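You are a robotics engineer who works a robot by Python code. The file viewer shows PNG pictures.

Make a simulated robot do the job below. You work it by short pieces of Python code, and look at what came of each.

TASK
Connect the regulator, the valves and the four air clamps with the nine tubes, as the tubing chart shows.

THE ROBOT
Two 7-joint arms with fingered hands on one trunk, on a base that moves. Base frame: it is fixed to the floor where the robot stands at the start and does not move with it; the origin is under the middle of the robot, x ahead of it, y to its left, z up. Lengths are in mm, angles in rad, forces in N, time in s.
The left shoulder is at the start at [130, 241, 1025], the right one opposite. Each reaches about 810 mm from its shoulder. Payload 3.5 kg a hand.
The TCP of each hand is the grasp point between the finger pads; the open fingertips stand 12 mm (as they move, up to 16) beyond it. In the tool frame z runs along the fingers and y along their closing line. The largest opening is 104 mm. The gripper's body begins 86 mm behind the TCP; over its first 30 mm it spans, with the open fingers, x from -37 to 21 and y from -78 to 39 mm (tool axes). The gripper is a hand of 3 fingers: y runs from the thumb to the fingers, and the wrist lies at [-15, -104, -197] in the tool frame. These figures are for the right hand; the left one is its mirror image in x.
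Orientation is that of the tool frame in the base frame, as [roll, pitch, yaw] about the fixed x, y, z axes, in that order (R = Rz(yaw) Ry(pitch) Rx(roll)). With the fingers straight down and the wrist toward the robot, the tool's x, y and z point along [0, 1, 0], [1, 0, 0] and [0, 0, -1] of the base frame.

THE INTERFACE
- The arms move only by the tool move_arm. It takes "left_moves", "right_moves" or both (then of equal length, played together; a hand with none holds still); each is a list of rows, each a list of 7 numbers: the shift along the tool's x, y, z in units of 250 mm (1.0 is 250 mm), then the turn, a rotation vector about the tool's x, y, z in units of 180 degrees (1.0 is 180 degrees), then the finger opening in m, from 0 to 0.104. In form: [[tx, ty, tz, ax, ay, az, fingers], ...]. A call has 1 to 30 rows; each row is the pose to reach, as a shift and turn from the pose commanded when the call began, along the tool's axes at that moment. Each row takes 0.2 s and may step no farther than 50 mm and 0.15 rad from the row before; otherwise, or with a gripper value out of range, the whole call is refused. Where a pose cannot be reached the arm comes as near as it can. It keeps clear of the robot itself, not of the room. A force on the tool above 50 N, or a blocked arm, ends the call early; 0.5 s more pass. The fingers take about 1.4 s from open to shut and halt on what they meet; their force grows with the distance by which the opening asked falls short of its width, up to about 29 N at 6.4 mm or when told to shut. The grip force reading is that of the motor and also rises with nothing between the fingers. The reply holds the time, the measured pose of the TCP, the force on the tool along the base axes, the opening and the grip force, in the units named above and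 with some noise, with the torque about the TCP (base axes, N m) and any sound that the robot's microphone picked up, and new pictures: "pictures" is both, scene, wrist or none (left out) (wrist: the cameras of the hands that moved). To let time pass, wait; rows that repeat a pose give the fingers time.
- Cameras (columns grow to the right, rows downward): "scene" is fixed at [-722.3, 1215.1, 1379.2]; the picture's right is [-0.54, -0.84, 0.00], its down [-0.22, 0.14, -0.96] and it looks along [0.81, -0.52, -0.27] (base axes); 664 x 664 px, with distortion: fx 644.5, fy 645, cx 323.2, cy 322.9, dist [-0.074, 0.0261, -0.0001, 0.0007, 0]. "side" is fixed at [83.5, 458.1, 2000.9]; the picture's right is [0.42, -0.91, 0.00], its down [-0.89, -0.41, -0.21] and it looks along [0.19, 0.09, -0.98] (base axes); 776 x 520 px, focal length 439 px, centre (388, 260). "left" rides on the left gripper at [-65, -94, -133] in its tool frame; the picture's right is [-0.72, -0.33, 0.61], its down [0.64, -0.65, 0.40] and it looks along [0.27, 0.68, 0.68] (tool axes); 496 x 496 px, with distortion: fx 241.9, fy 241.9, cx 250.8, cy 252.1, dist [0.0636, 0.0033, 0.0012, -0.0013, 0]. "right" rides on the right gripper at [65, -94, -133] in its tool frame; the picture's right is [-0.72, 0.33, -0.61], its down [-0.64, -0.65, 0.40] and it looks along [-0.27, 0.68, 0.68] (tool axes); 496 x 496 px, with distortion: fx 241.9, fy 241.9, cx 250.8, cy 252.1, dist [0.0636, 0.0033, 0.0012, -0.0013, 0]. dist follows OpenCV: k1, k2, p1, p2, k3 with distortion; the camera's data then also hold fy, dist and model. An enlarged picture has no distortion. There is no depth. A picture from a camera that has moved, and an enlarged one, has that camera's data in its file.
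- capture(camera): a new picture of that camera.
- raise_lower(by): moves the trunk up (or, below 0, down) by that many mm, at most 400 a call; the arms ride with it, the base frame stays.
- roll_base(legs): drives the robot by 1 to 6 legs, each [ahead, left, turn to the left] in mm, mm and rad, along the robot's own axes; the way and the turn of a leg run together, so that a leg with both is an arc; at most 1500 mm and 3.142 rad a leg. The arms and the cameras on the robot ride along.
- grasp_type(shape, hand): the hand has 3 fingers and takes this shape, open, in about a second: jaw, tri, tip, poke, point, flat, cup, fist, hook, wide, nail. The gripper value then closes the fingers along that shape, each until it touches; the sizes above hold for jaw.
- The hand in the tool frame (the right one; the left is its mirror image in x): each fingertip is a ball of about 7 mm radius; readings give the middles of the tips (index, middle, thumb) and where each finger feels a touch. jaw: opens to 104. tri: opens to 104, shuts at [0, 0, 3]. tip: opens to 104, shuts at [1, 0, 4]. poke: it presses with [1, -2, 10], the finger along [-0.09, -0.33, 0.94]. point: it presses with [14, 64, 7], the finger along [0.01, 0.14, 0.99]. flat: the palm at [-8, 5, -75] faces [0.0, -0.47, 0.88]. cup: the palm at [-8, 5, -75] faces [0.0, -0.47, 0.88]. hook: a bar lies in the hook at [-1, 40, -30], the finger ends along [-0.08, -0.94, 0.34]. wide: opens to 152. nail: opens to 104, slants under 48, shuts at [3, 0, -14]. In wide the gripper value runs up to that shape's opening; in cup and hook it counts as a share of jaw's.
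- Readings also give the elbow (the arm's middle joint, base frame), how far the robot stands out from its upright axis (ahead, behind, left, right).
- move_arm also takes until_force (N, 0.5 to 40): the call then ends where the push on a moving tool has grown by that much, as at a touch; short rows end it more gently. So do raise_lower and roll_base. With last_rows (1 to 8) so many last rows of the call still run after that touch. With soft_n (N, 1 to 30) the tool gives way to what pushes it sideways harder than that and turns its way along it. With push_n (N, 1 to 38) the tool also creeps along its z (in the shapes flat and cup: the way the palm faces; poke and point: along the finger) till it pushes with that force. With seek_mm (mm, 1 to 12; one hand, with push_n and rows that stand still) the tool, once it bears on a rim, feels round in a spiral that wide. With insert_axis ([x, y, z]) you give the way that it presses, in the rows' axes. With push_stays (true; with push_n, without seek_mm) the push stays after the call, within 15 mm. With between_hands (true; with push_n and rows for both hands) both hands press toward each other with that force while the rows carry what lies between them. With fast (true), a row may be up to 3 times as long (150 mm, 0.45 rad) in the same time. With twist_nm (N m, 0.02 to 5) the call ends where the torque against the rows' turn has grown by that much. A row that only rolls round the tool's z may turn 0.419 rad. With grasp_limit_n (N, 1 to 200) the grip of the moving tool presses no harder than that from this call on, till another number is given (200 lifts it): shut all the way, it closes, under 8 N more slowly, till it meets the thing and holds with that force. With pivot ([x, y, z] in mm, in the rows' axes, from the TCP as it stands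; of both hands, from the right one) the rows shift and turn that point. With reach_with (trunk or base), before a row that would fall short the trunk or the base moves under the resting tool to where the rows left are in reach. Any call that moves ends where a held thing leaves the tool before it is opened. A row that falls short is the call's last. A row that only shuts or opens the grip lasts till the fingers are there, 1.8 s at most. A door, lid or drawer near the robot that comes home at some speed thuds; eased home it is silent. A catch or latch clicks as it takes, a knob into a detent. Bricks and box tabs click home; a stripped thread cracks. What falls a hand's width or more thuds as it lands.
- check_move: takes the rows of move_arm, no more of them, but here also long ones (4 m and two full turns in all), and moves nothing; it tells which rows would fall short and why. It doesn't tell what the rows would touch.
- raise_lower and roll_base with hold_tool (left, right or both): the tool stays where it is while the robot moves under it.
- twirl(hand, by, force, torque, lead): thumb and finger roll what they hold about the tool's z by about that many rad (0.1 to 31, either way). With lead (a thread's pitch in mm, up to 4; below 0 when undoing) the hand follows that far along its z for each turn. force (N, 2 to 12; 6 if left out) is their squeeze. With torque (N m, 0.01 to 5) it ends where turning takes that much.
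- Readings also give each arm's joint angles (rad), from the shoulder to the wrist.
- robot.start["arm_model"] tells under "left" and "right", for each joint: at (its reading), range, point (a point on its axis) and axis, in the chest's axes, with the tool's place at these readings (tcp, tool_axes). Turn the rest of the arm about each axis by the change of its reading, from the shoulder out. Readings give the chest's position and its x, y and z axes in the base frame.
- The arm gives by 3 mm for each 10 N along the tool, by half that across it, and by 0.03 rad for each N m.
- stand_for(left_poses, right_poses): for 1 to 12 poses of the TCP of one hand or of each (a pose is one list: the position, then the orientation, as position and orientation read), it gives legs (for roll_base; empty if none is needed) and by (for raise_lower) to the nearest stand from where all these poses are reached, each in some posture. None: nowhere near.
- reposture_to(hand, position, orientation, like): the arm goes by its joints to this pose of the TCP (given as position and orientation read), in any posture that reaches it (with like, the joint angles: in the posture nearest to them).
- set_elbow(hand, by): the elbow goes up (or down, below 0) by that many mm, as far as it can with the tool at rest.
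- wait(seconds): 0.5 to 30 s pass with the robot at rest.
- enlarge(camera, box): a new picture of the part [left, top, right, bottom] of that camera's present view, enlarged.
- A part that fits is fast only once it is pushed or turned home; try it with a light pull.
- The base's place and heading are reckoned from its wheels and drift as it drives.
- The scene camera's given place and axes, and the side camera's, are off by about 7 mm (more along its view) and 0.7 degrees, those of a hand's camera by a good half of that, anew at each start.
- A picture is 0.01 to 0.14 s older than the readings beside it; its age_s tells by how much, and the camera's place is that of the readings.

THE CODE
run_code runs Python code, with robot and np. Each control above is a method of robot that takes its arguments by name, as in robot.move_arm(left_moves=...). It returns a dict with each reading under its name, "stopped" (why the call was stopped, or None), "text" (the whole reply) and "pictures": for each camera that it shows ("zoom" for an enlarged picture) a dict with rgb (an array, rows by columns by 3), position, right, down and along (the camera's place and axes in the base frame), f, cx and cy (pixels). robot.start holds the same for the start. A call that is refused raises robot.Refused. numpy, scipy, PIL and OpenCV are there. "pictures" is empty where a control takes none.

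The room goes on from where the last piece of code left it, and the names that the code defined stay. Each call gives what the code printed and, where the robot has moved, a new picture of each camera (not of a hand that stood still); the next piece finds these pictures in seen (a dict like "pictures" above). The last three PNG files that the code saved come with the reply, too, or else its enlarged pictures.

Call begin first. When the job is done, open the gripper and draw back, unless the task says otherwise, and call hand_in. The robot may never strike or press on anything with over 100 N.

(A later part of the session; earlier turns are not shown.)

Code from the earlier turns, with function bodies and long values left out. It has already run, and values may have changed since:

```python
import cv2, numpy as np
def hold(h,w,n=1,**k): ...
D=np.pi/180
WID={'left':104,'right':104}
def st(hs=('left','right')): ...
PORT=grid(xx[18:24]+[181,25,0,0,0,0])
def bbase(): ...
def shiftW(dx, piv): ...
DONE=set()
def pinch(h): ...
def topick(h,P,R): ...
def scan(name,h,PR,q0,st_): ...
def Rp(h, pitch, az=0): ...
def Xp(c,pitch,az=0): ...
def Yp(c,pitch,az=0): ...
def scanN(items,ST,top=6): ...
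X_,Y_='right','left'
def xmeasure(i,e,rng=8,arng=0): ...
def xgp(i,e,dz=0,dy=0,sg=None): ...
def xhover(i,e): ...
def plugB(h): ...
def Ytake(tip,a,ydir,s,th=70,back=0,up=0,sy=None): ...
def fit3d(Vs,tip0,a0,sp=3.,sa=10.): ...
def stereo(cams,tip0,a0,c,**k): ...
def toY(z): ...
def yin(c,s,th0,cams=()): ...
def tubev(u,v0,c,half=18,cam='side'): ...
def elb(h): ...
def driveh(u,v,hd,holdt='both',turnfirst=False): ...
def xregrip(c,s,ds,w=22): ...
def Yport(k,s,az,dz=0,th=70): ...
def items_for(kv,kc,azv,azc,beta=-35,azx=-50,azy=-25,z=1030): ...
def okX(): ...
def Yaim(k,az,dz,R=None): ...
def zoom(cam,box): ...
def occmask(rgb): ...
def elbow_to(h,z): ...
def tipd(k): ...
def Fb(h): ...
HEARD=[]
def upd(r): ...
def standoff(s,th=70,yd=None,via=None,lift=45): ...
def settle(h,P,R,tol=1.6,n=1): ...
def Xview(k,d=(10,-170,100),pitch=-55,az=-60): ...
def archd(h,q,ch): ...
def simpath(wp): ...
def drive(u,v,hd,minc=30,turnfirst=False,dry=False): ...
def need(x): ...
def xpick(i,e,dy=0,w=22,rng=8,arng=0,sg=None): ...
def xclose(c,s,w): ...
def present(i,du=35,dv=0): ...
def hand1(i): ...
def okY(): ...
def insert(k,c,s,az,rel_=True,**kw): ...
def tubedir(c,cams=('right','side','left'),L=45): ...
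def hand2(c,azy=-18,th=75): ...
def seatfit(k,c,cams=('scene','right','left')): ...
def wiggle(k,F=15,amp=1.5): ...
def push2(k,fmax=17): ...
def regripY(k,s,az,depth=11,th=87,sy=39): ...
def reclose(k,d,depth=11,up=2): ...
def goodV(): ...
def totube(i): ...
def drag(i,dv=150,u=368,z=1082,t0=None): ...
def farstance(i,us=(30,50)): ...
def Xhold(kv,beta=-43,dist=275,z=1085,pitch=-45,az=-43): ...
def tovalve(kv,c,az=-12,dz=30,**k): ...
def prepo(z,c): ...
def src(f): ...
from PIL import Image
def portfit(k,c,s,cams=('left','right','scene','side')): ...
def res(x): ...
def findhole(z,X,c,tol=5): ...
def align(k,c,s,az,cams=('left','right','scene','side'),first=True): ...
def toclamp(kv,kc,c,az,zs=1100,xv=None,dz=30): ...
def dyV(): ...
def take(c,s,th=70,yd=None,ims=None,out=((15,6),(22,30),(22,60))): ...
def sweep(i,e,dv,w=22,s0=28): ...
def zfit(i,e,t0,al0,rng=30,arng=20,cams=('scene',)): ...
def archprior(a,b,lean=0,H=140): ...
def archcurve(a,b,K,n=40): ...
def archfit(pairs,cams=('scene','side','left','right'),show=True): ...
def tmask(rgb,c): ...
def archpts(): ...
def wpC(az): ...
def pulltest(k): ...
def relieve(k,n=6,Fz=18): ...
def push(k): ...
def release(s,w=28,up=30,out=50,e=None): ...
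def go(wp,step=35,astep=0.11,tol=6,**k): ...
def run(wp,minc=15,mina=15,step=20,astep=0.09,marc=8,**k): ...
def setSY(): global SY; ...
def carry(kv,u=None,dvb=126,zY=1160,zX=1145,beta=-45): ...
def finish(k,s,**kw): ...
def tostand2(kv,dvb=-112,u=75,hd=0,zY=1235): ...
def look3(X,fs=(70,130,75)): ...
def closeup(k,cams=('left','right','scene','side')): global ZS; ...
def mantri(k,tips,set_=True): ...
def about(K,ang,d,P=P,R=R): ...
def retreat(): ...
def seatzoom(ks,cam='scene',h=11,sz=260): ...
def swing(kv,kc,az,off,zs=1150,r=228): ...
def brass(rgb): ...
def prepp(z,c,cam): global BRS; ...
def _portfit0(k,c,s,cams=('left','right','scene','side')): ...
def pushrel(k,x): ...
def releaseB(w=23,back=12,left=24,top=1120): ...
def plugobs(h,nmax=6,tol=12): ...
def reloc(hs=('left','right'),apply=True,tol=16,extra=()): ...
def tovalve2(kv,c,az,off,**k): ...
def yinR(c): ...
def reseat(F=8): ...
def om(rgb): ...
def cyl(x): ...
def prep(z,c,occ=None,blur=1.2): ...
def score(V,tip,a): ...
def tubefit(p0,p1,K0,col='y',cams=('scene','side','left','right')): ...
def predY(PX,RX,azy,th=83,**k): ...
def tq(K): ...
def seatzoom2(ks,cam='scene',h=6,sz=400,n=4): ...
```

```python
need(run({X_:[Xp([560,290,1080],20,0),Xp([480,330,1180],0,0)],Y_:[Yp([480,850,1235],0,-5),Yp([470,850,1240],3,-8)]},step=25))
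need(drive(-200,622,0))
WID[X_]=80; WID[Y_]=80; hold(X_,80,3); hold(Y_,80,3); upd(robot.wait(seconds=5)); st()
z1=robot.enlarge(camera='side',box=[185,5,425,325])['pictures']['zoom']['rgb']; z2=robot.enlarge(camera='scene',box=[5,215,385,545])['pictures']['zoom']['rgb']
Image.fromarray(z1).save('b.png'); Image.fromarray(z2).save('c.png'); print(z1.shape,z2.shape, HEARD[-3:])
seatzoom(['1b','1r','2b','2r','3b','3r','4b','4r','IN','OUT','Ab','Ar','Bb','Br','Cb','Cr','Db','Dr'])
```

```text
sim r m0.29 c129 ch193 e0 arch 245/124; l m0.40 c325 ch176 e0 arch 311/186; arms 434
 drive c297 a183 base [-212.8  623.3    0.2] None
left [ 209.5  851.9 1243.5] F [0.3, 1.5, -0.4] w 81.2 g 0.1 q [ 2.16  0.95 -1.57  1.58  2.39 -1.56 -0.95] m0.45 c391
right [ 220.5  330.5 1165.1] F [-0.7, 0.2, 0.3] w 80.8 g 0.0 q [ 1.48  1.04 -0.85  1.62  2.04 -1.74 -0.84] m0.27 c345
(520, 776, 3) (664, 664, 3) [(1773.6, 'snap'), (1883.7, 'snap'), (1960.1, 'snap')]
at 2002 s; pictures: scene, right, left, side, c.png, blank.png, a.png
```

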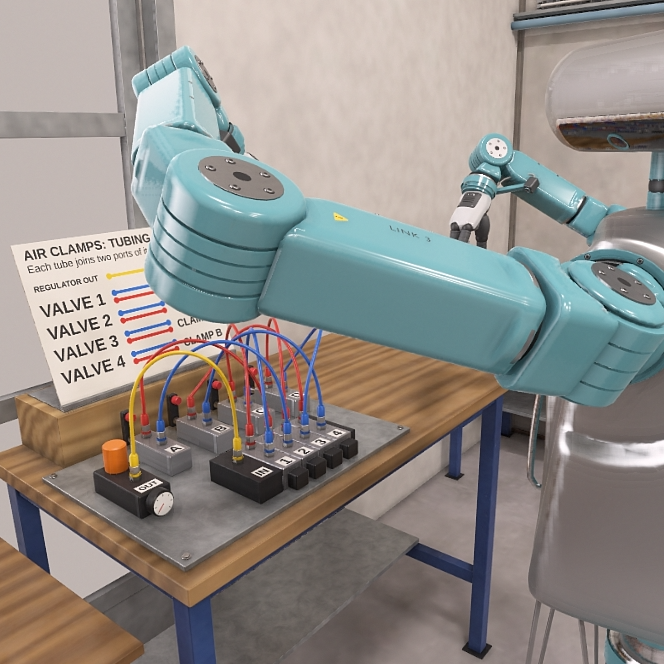

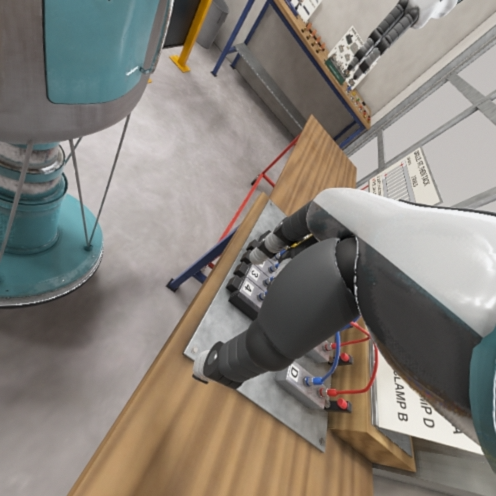

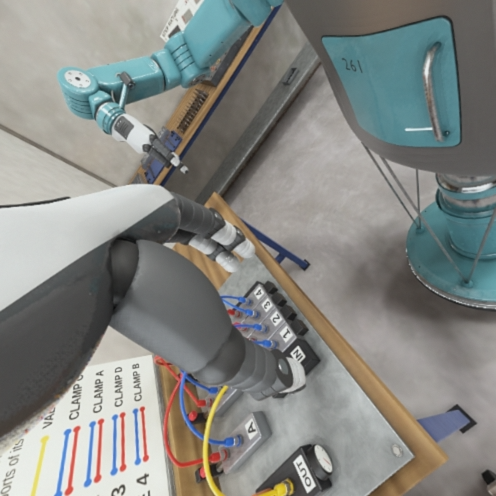

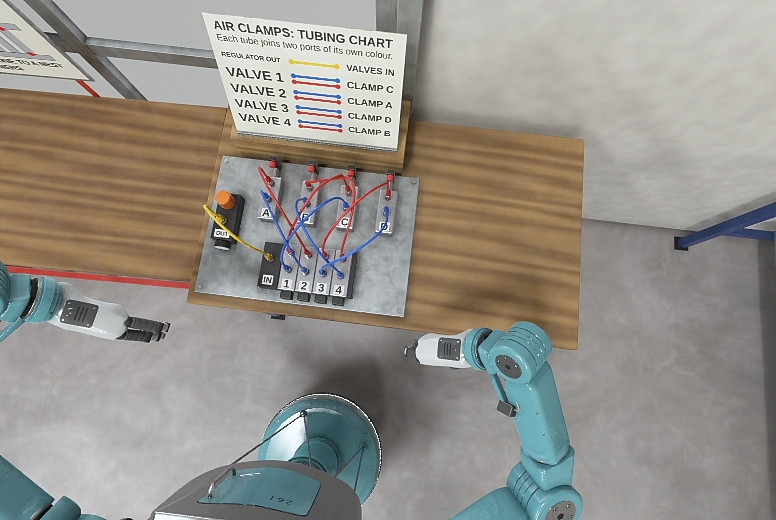

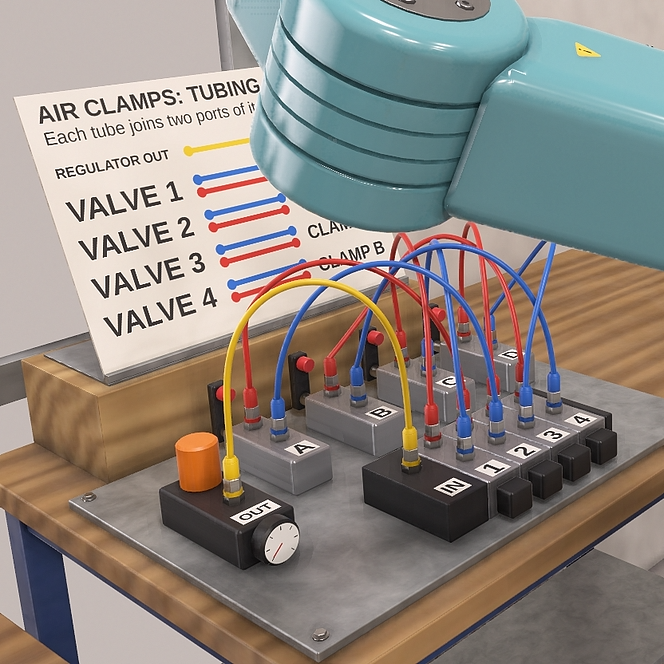

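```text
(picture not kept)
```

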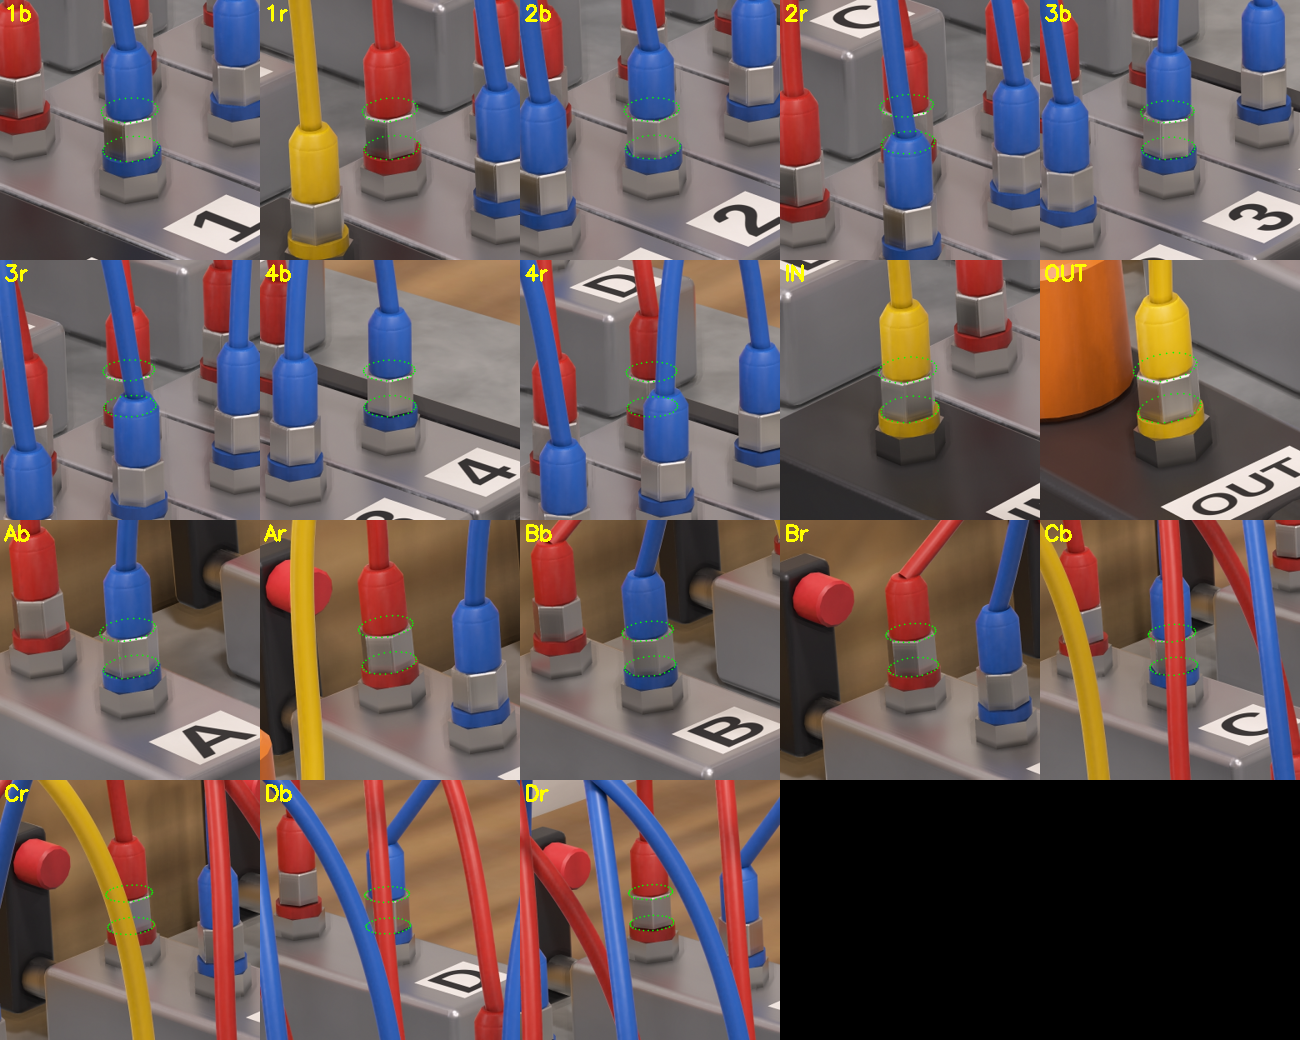

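```python
z1=robot.enlarge(camera='side',box=[195,150,415,305])['pictures']['zoom']['rgb']; z2=robot.enlarge(camera='side',box=[195,5,415,155])['pictures']['zoom']['rgb']
Image.fromarray(np.vstack([z2,z1])).resize((1100,1474),Image.LANCZOS).save('b.png'); print(HEARD, sum(h[1]=='snap' for h in HEARD), len(DONE))
```

```text
[(448.0, 'snap'), (554.9, 'snap'), (622.1, 'snap'), (730.6, 'snap'), (777.6, 'snap'), (827.5, 'thud'), (932.1, 'snap'), (1001.9, 'snap'), (1105.8, 'snap'), (1164.6, 'snap'), (1354.4, 'snap'), (1416.5, 'snap'), (1520.0, 'snap'), (1576.8, 'snap'), (1706.1, 'snap'), (1773.6, 'snap'), (1883.7, 'snap'), (1960.1, 'snap')] 17 18
at 2002 s; pictures: b.png
```

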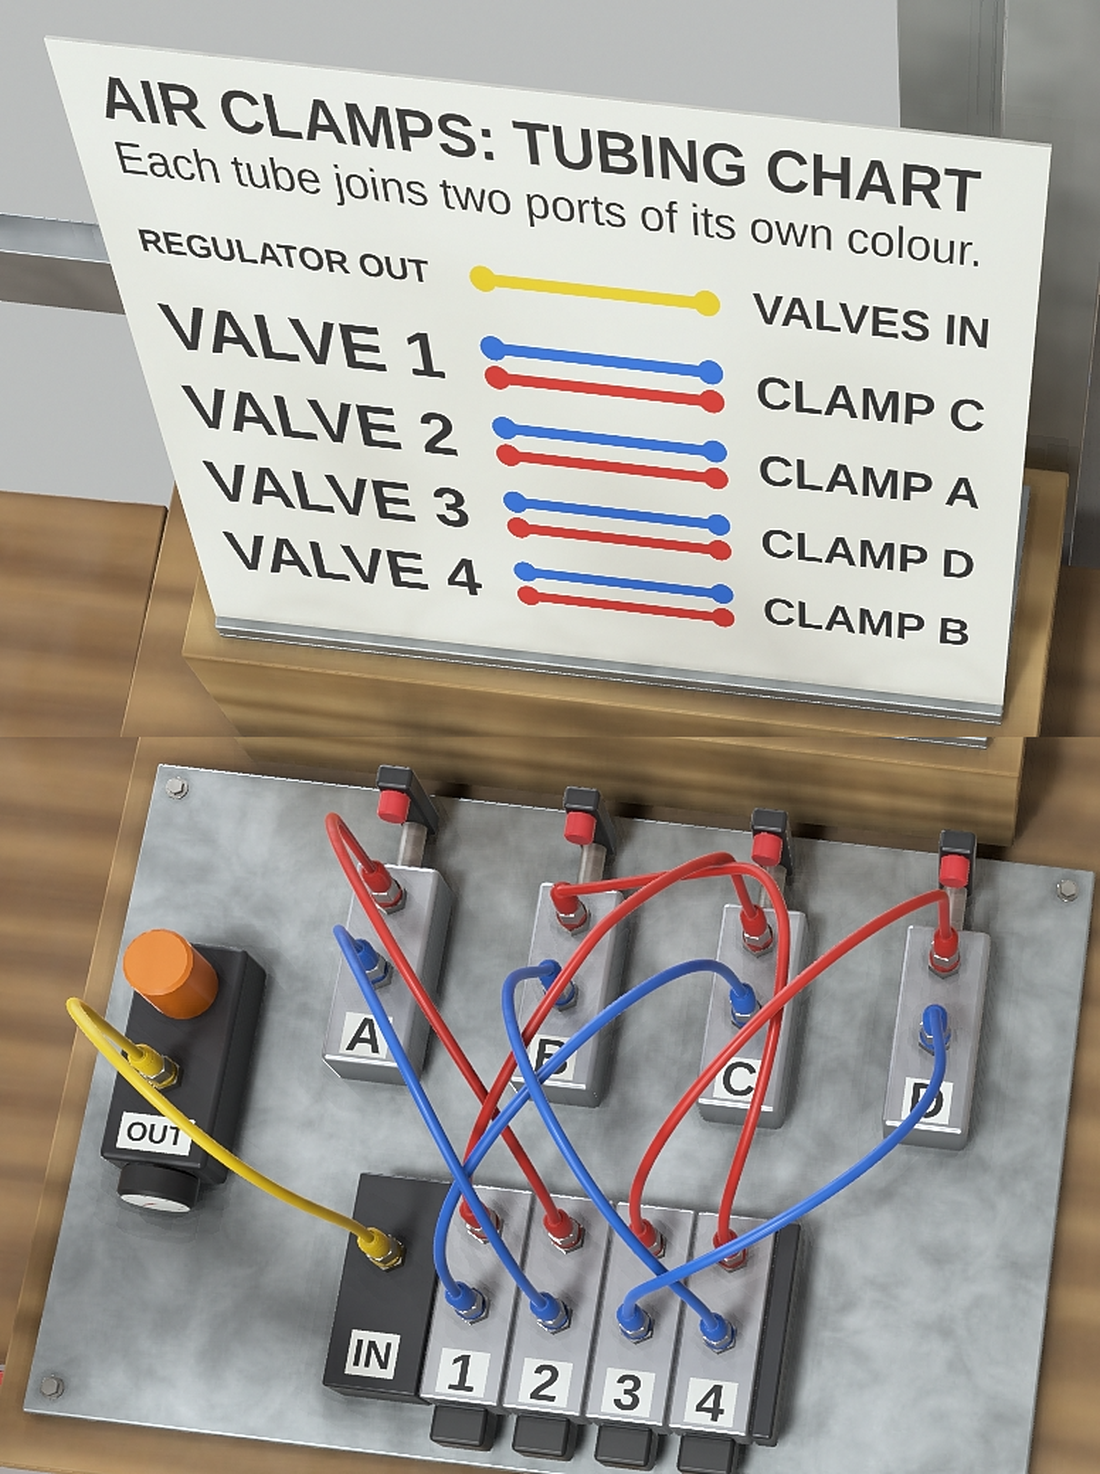

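```python
WID[X_]=80
for p,pit,a_ in (([270,470,1000],40,-40),([260,480,1010],35,-35),([280,470,1000],40,-25)):
    P,R=Xp(p,pit,a_); cam=P+R@[65,-94,-133]; d=PORT['2r']-cam; dt=R.T@d/np.linalg.norm(d); print(p,pit,a_,cam.round(),'bearing %.0f el %.0f'%(np.arctan2(d[1],d[0])/D,np.arcsin(-d[2]/np.linalg.norm(d))/D),'px',(251+242*np.array([dt@[-0.72,0.33,-0.61],dt@[-0.64,-0.65,0.40]])/(dt@[-0.27,0.68,0.68])).round()); simpath({X_:[(P,R)]})
seatzoom2(['2r','3r','Cr','Cb'],h=6)
```

```text
[270, 470, 1000] 40 -40 [ 115.  478. 1050.] bearing 28 el 22 px [248. 166.]
  sim r m0.24 c121 ch132 e0 arch 273/118; arms 333
[260, 480, 1010] 35 -35 [ 109.  471. 1071.] bearing 28 el 24 px [248. 193.]
  sim r m0.24 c135 ch135 e0 arch 281/126; arms 337
[280, 470, 1000] 40 -25 [ 128.  437. 1050.] bearing 34 el 22 px [250. 202.]
  sim r m0.30 c120 ch159 e0 arch 272/116; arms 360
at 2002 s; pictures: blank.png, a.png
```

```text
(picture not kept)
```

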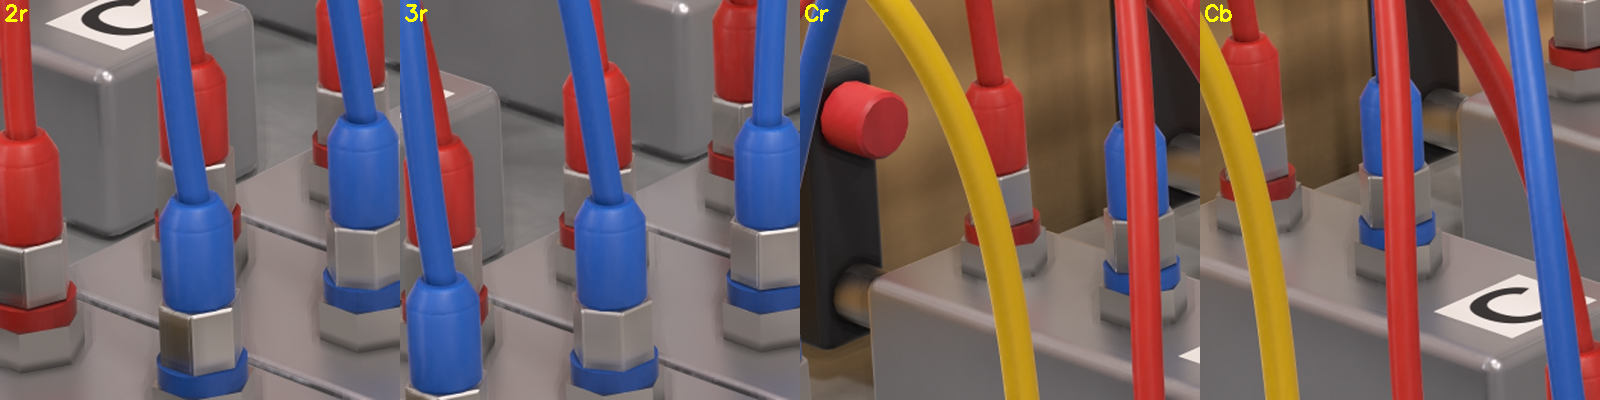

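```python
need(run({X_:[Xp([265,485,1010],40,-40)]},step=25)); upd(robot.wait(seconds=0.5))
seatzoom2(['2r','1r','3r','4r'],cam='right',h=14); st()
```

```text
sim r m0.23 c131 ch124 e0 arch 276/119; arms 317
left [ 209.5  851.9 1243.6] F [0.0, 0.3, -0.2] w 81.2 g 0.2 q [ 2.16  0.95 -1.57  1.58  2.39 -1.55 -0.95] m0.45 c391
right [272.1 476.1 999.6] F [0.0, 0.0, -0.8] w 80.8 g 0.0 q [ 1.11  0.73 -1.25  2.26  0.35 -1.47  0.27] m0.25 c132
at 2005 s; pictures: scene, right, side, blank.png, a.png
```

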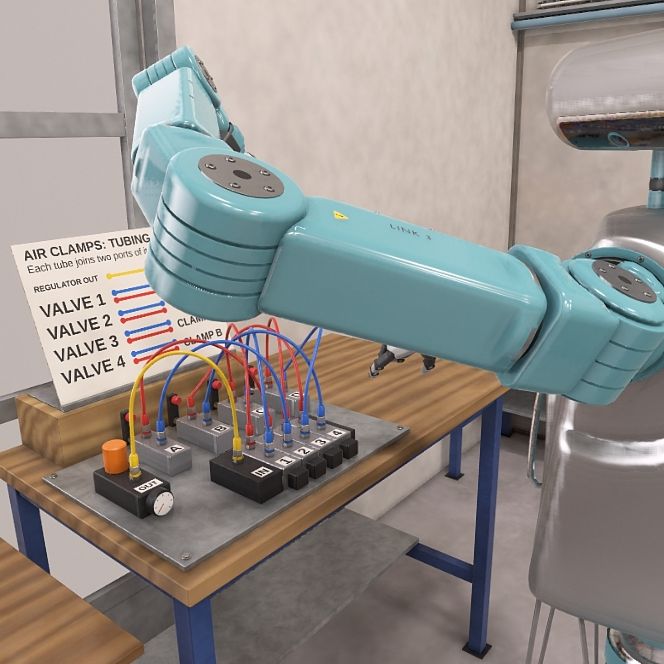

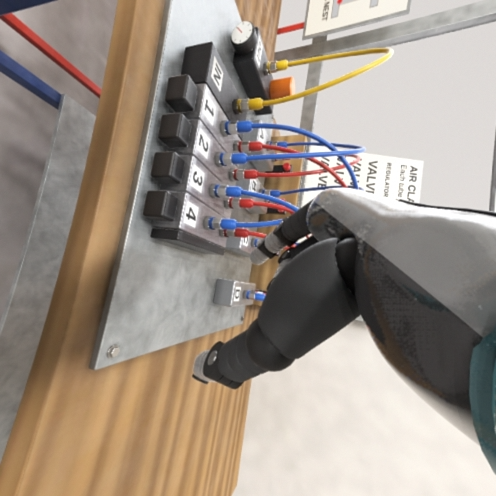

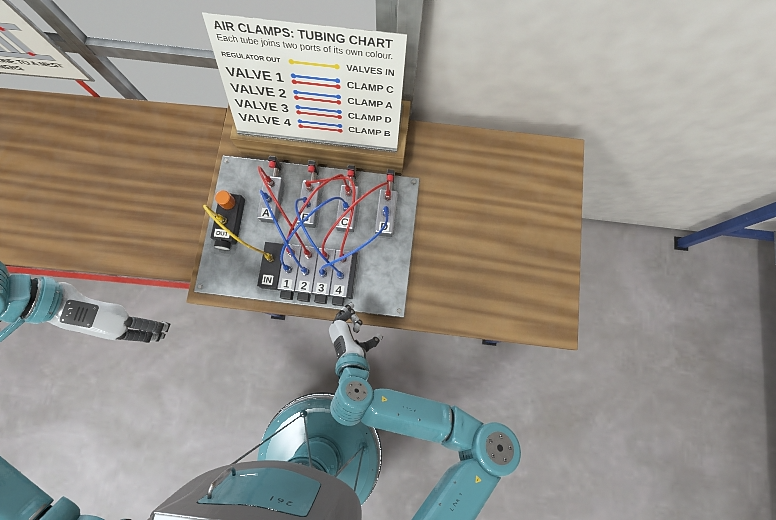

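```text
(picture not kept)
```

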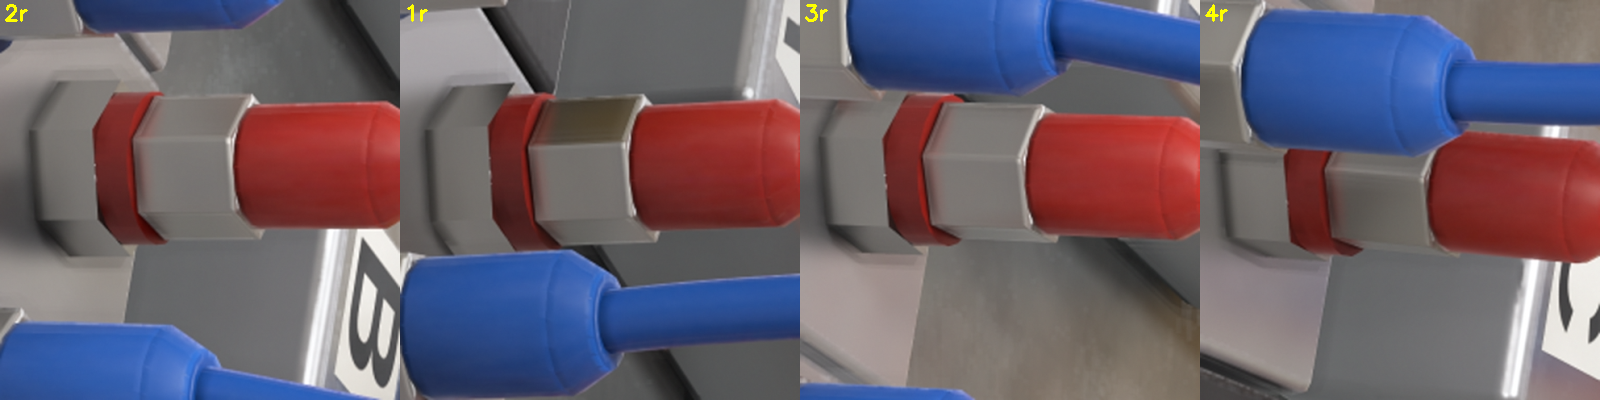

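```python
need(run({X_:[Xp([235,380,1090],15,-15),Xp([220,330,1170],0,0)]},step=25)); upd(robot.wait(seconds=2)); st()
```

```text
sim r m0.22 c149 ch134 e0 arch 291/138; arms 341
left [ 209.6  851.8 1243.5] F [0.0, -0.5, -0.5] w 81.2 g 0.1 q [ 2.16  0.95 -1.57  1.58  2.39 -1.55 -0.95] m0.45 c391
right [ 225.5  332.1 1154.8] F [0.2, 0.1, -0.1] w 80.8 g 0.0 q [ 1.46  1.05 -0.88  1.62  2.04 -1.7  -0.88] m0.31 c335
at 2010 s; pictures: scene, right, side
```

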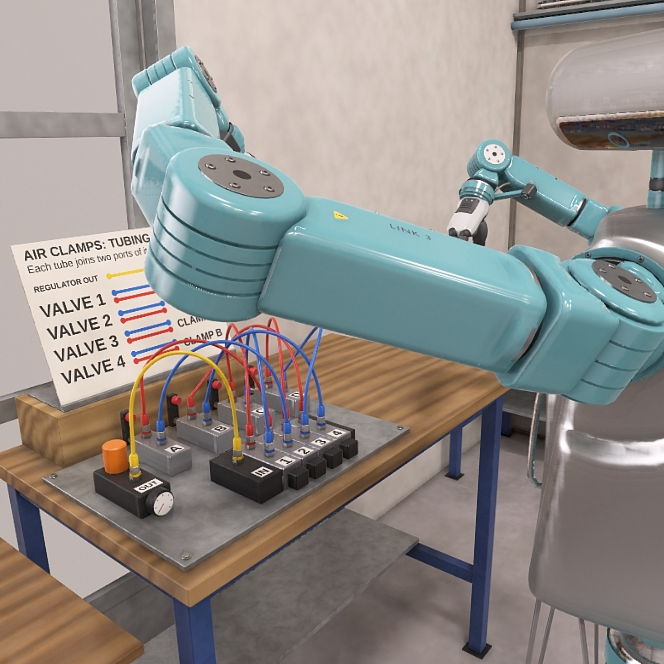

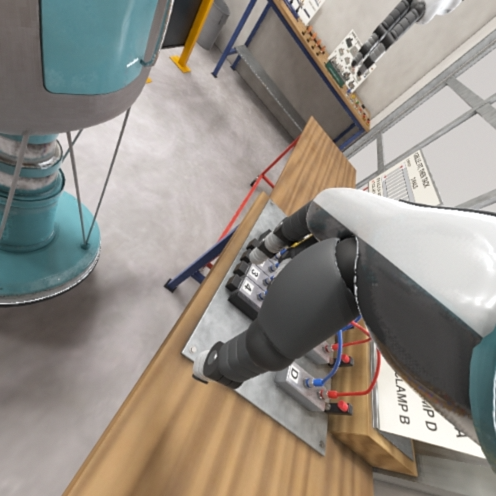

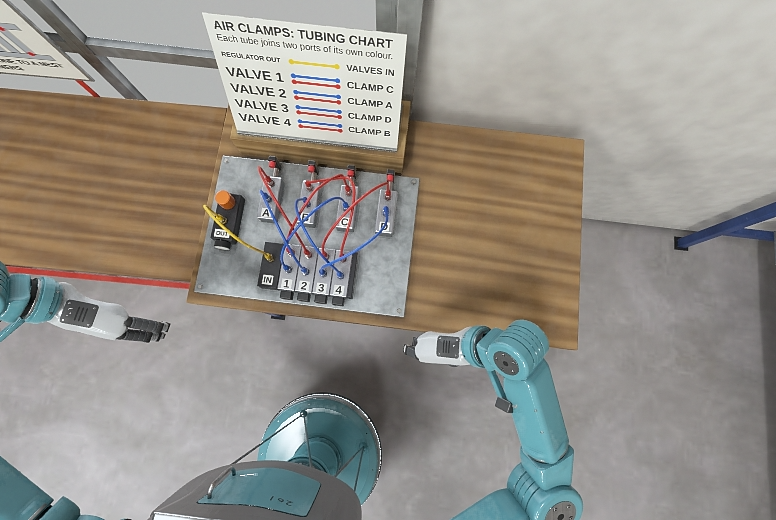

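Request:
hand_in()

```text
Handed in.
```

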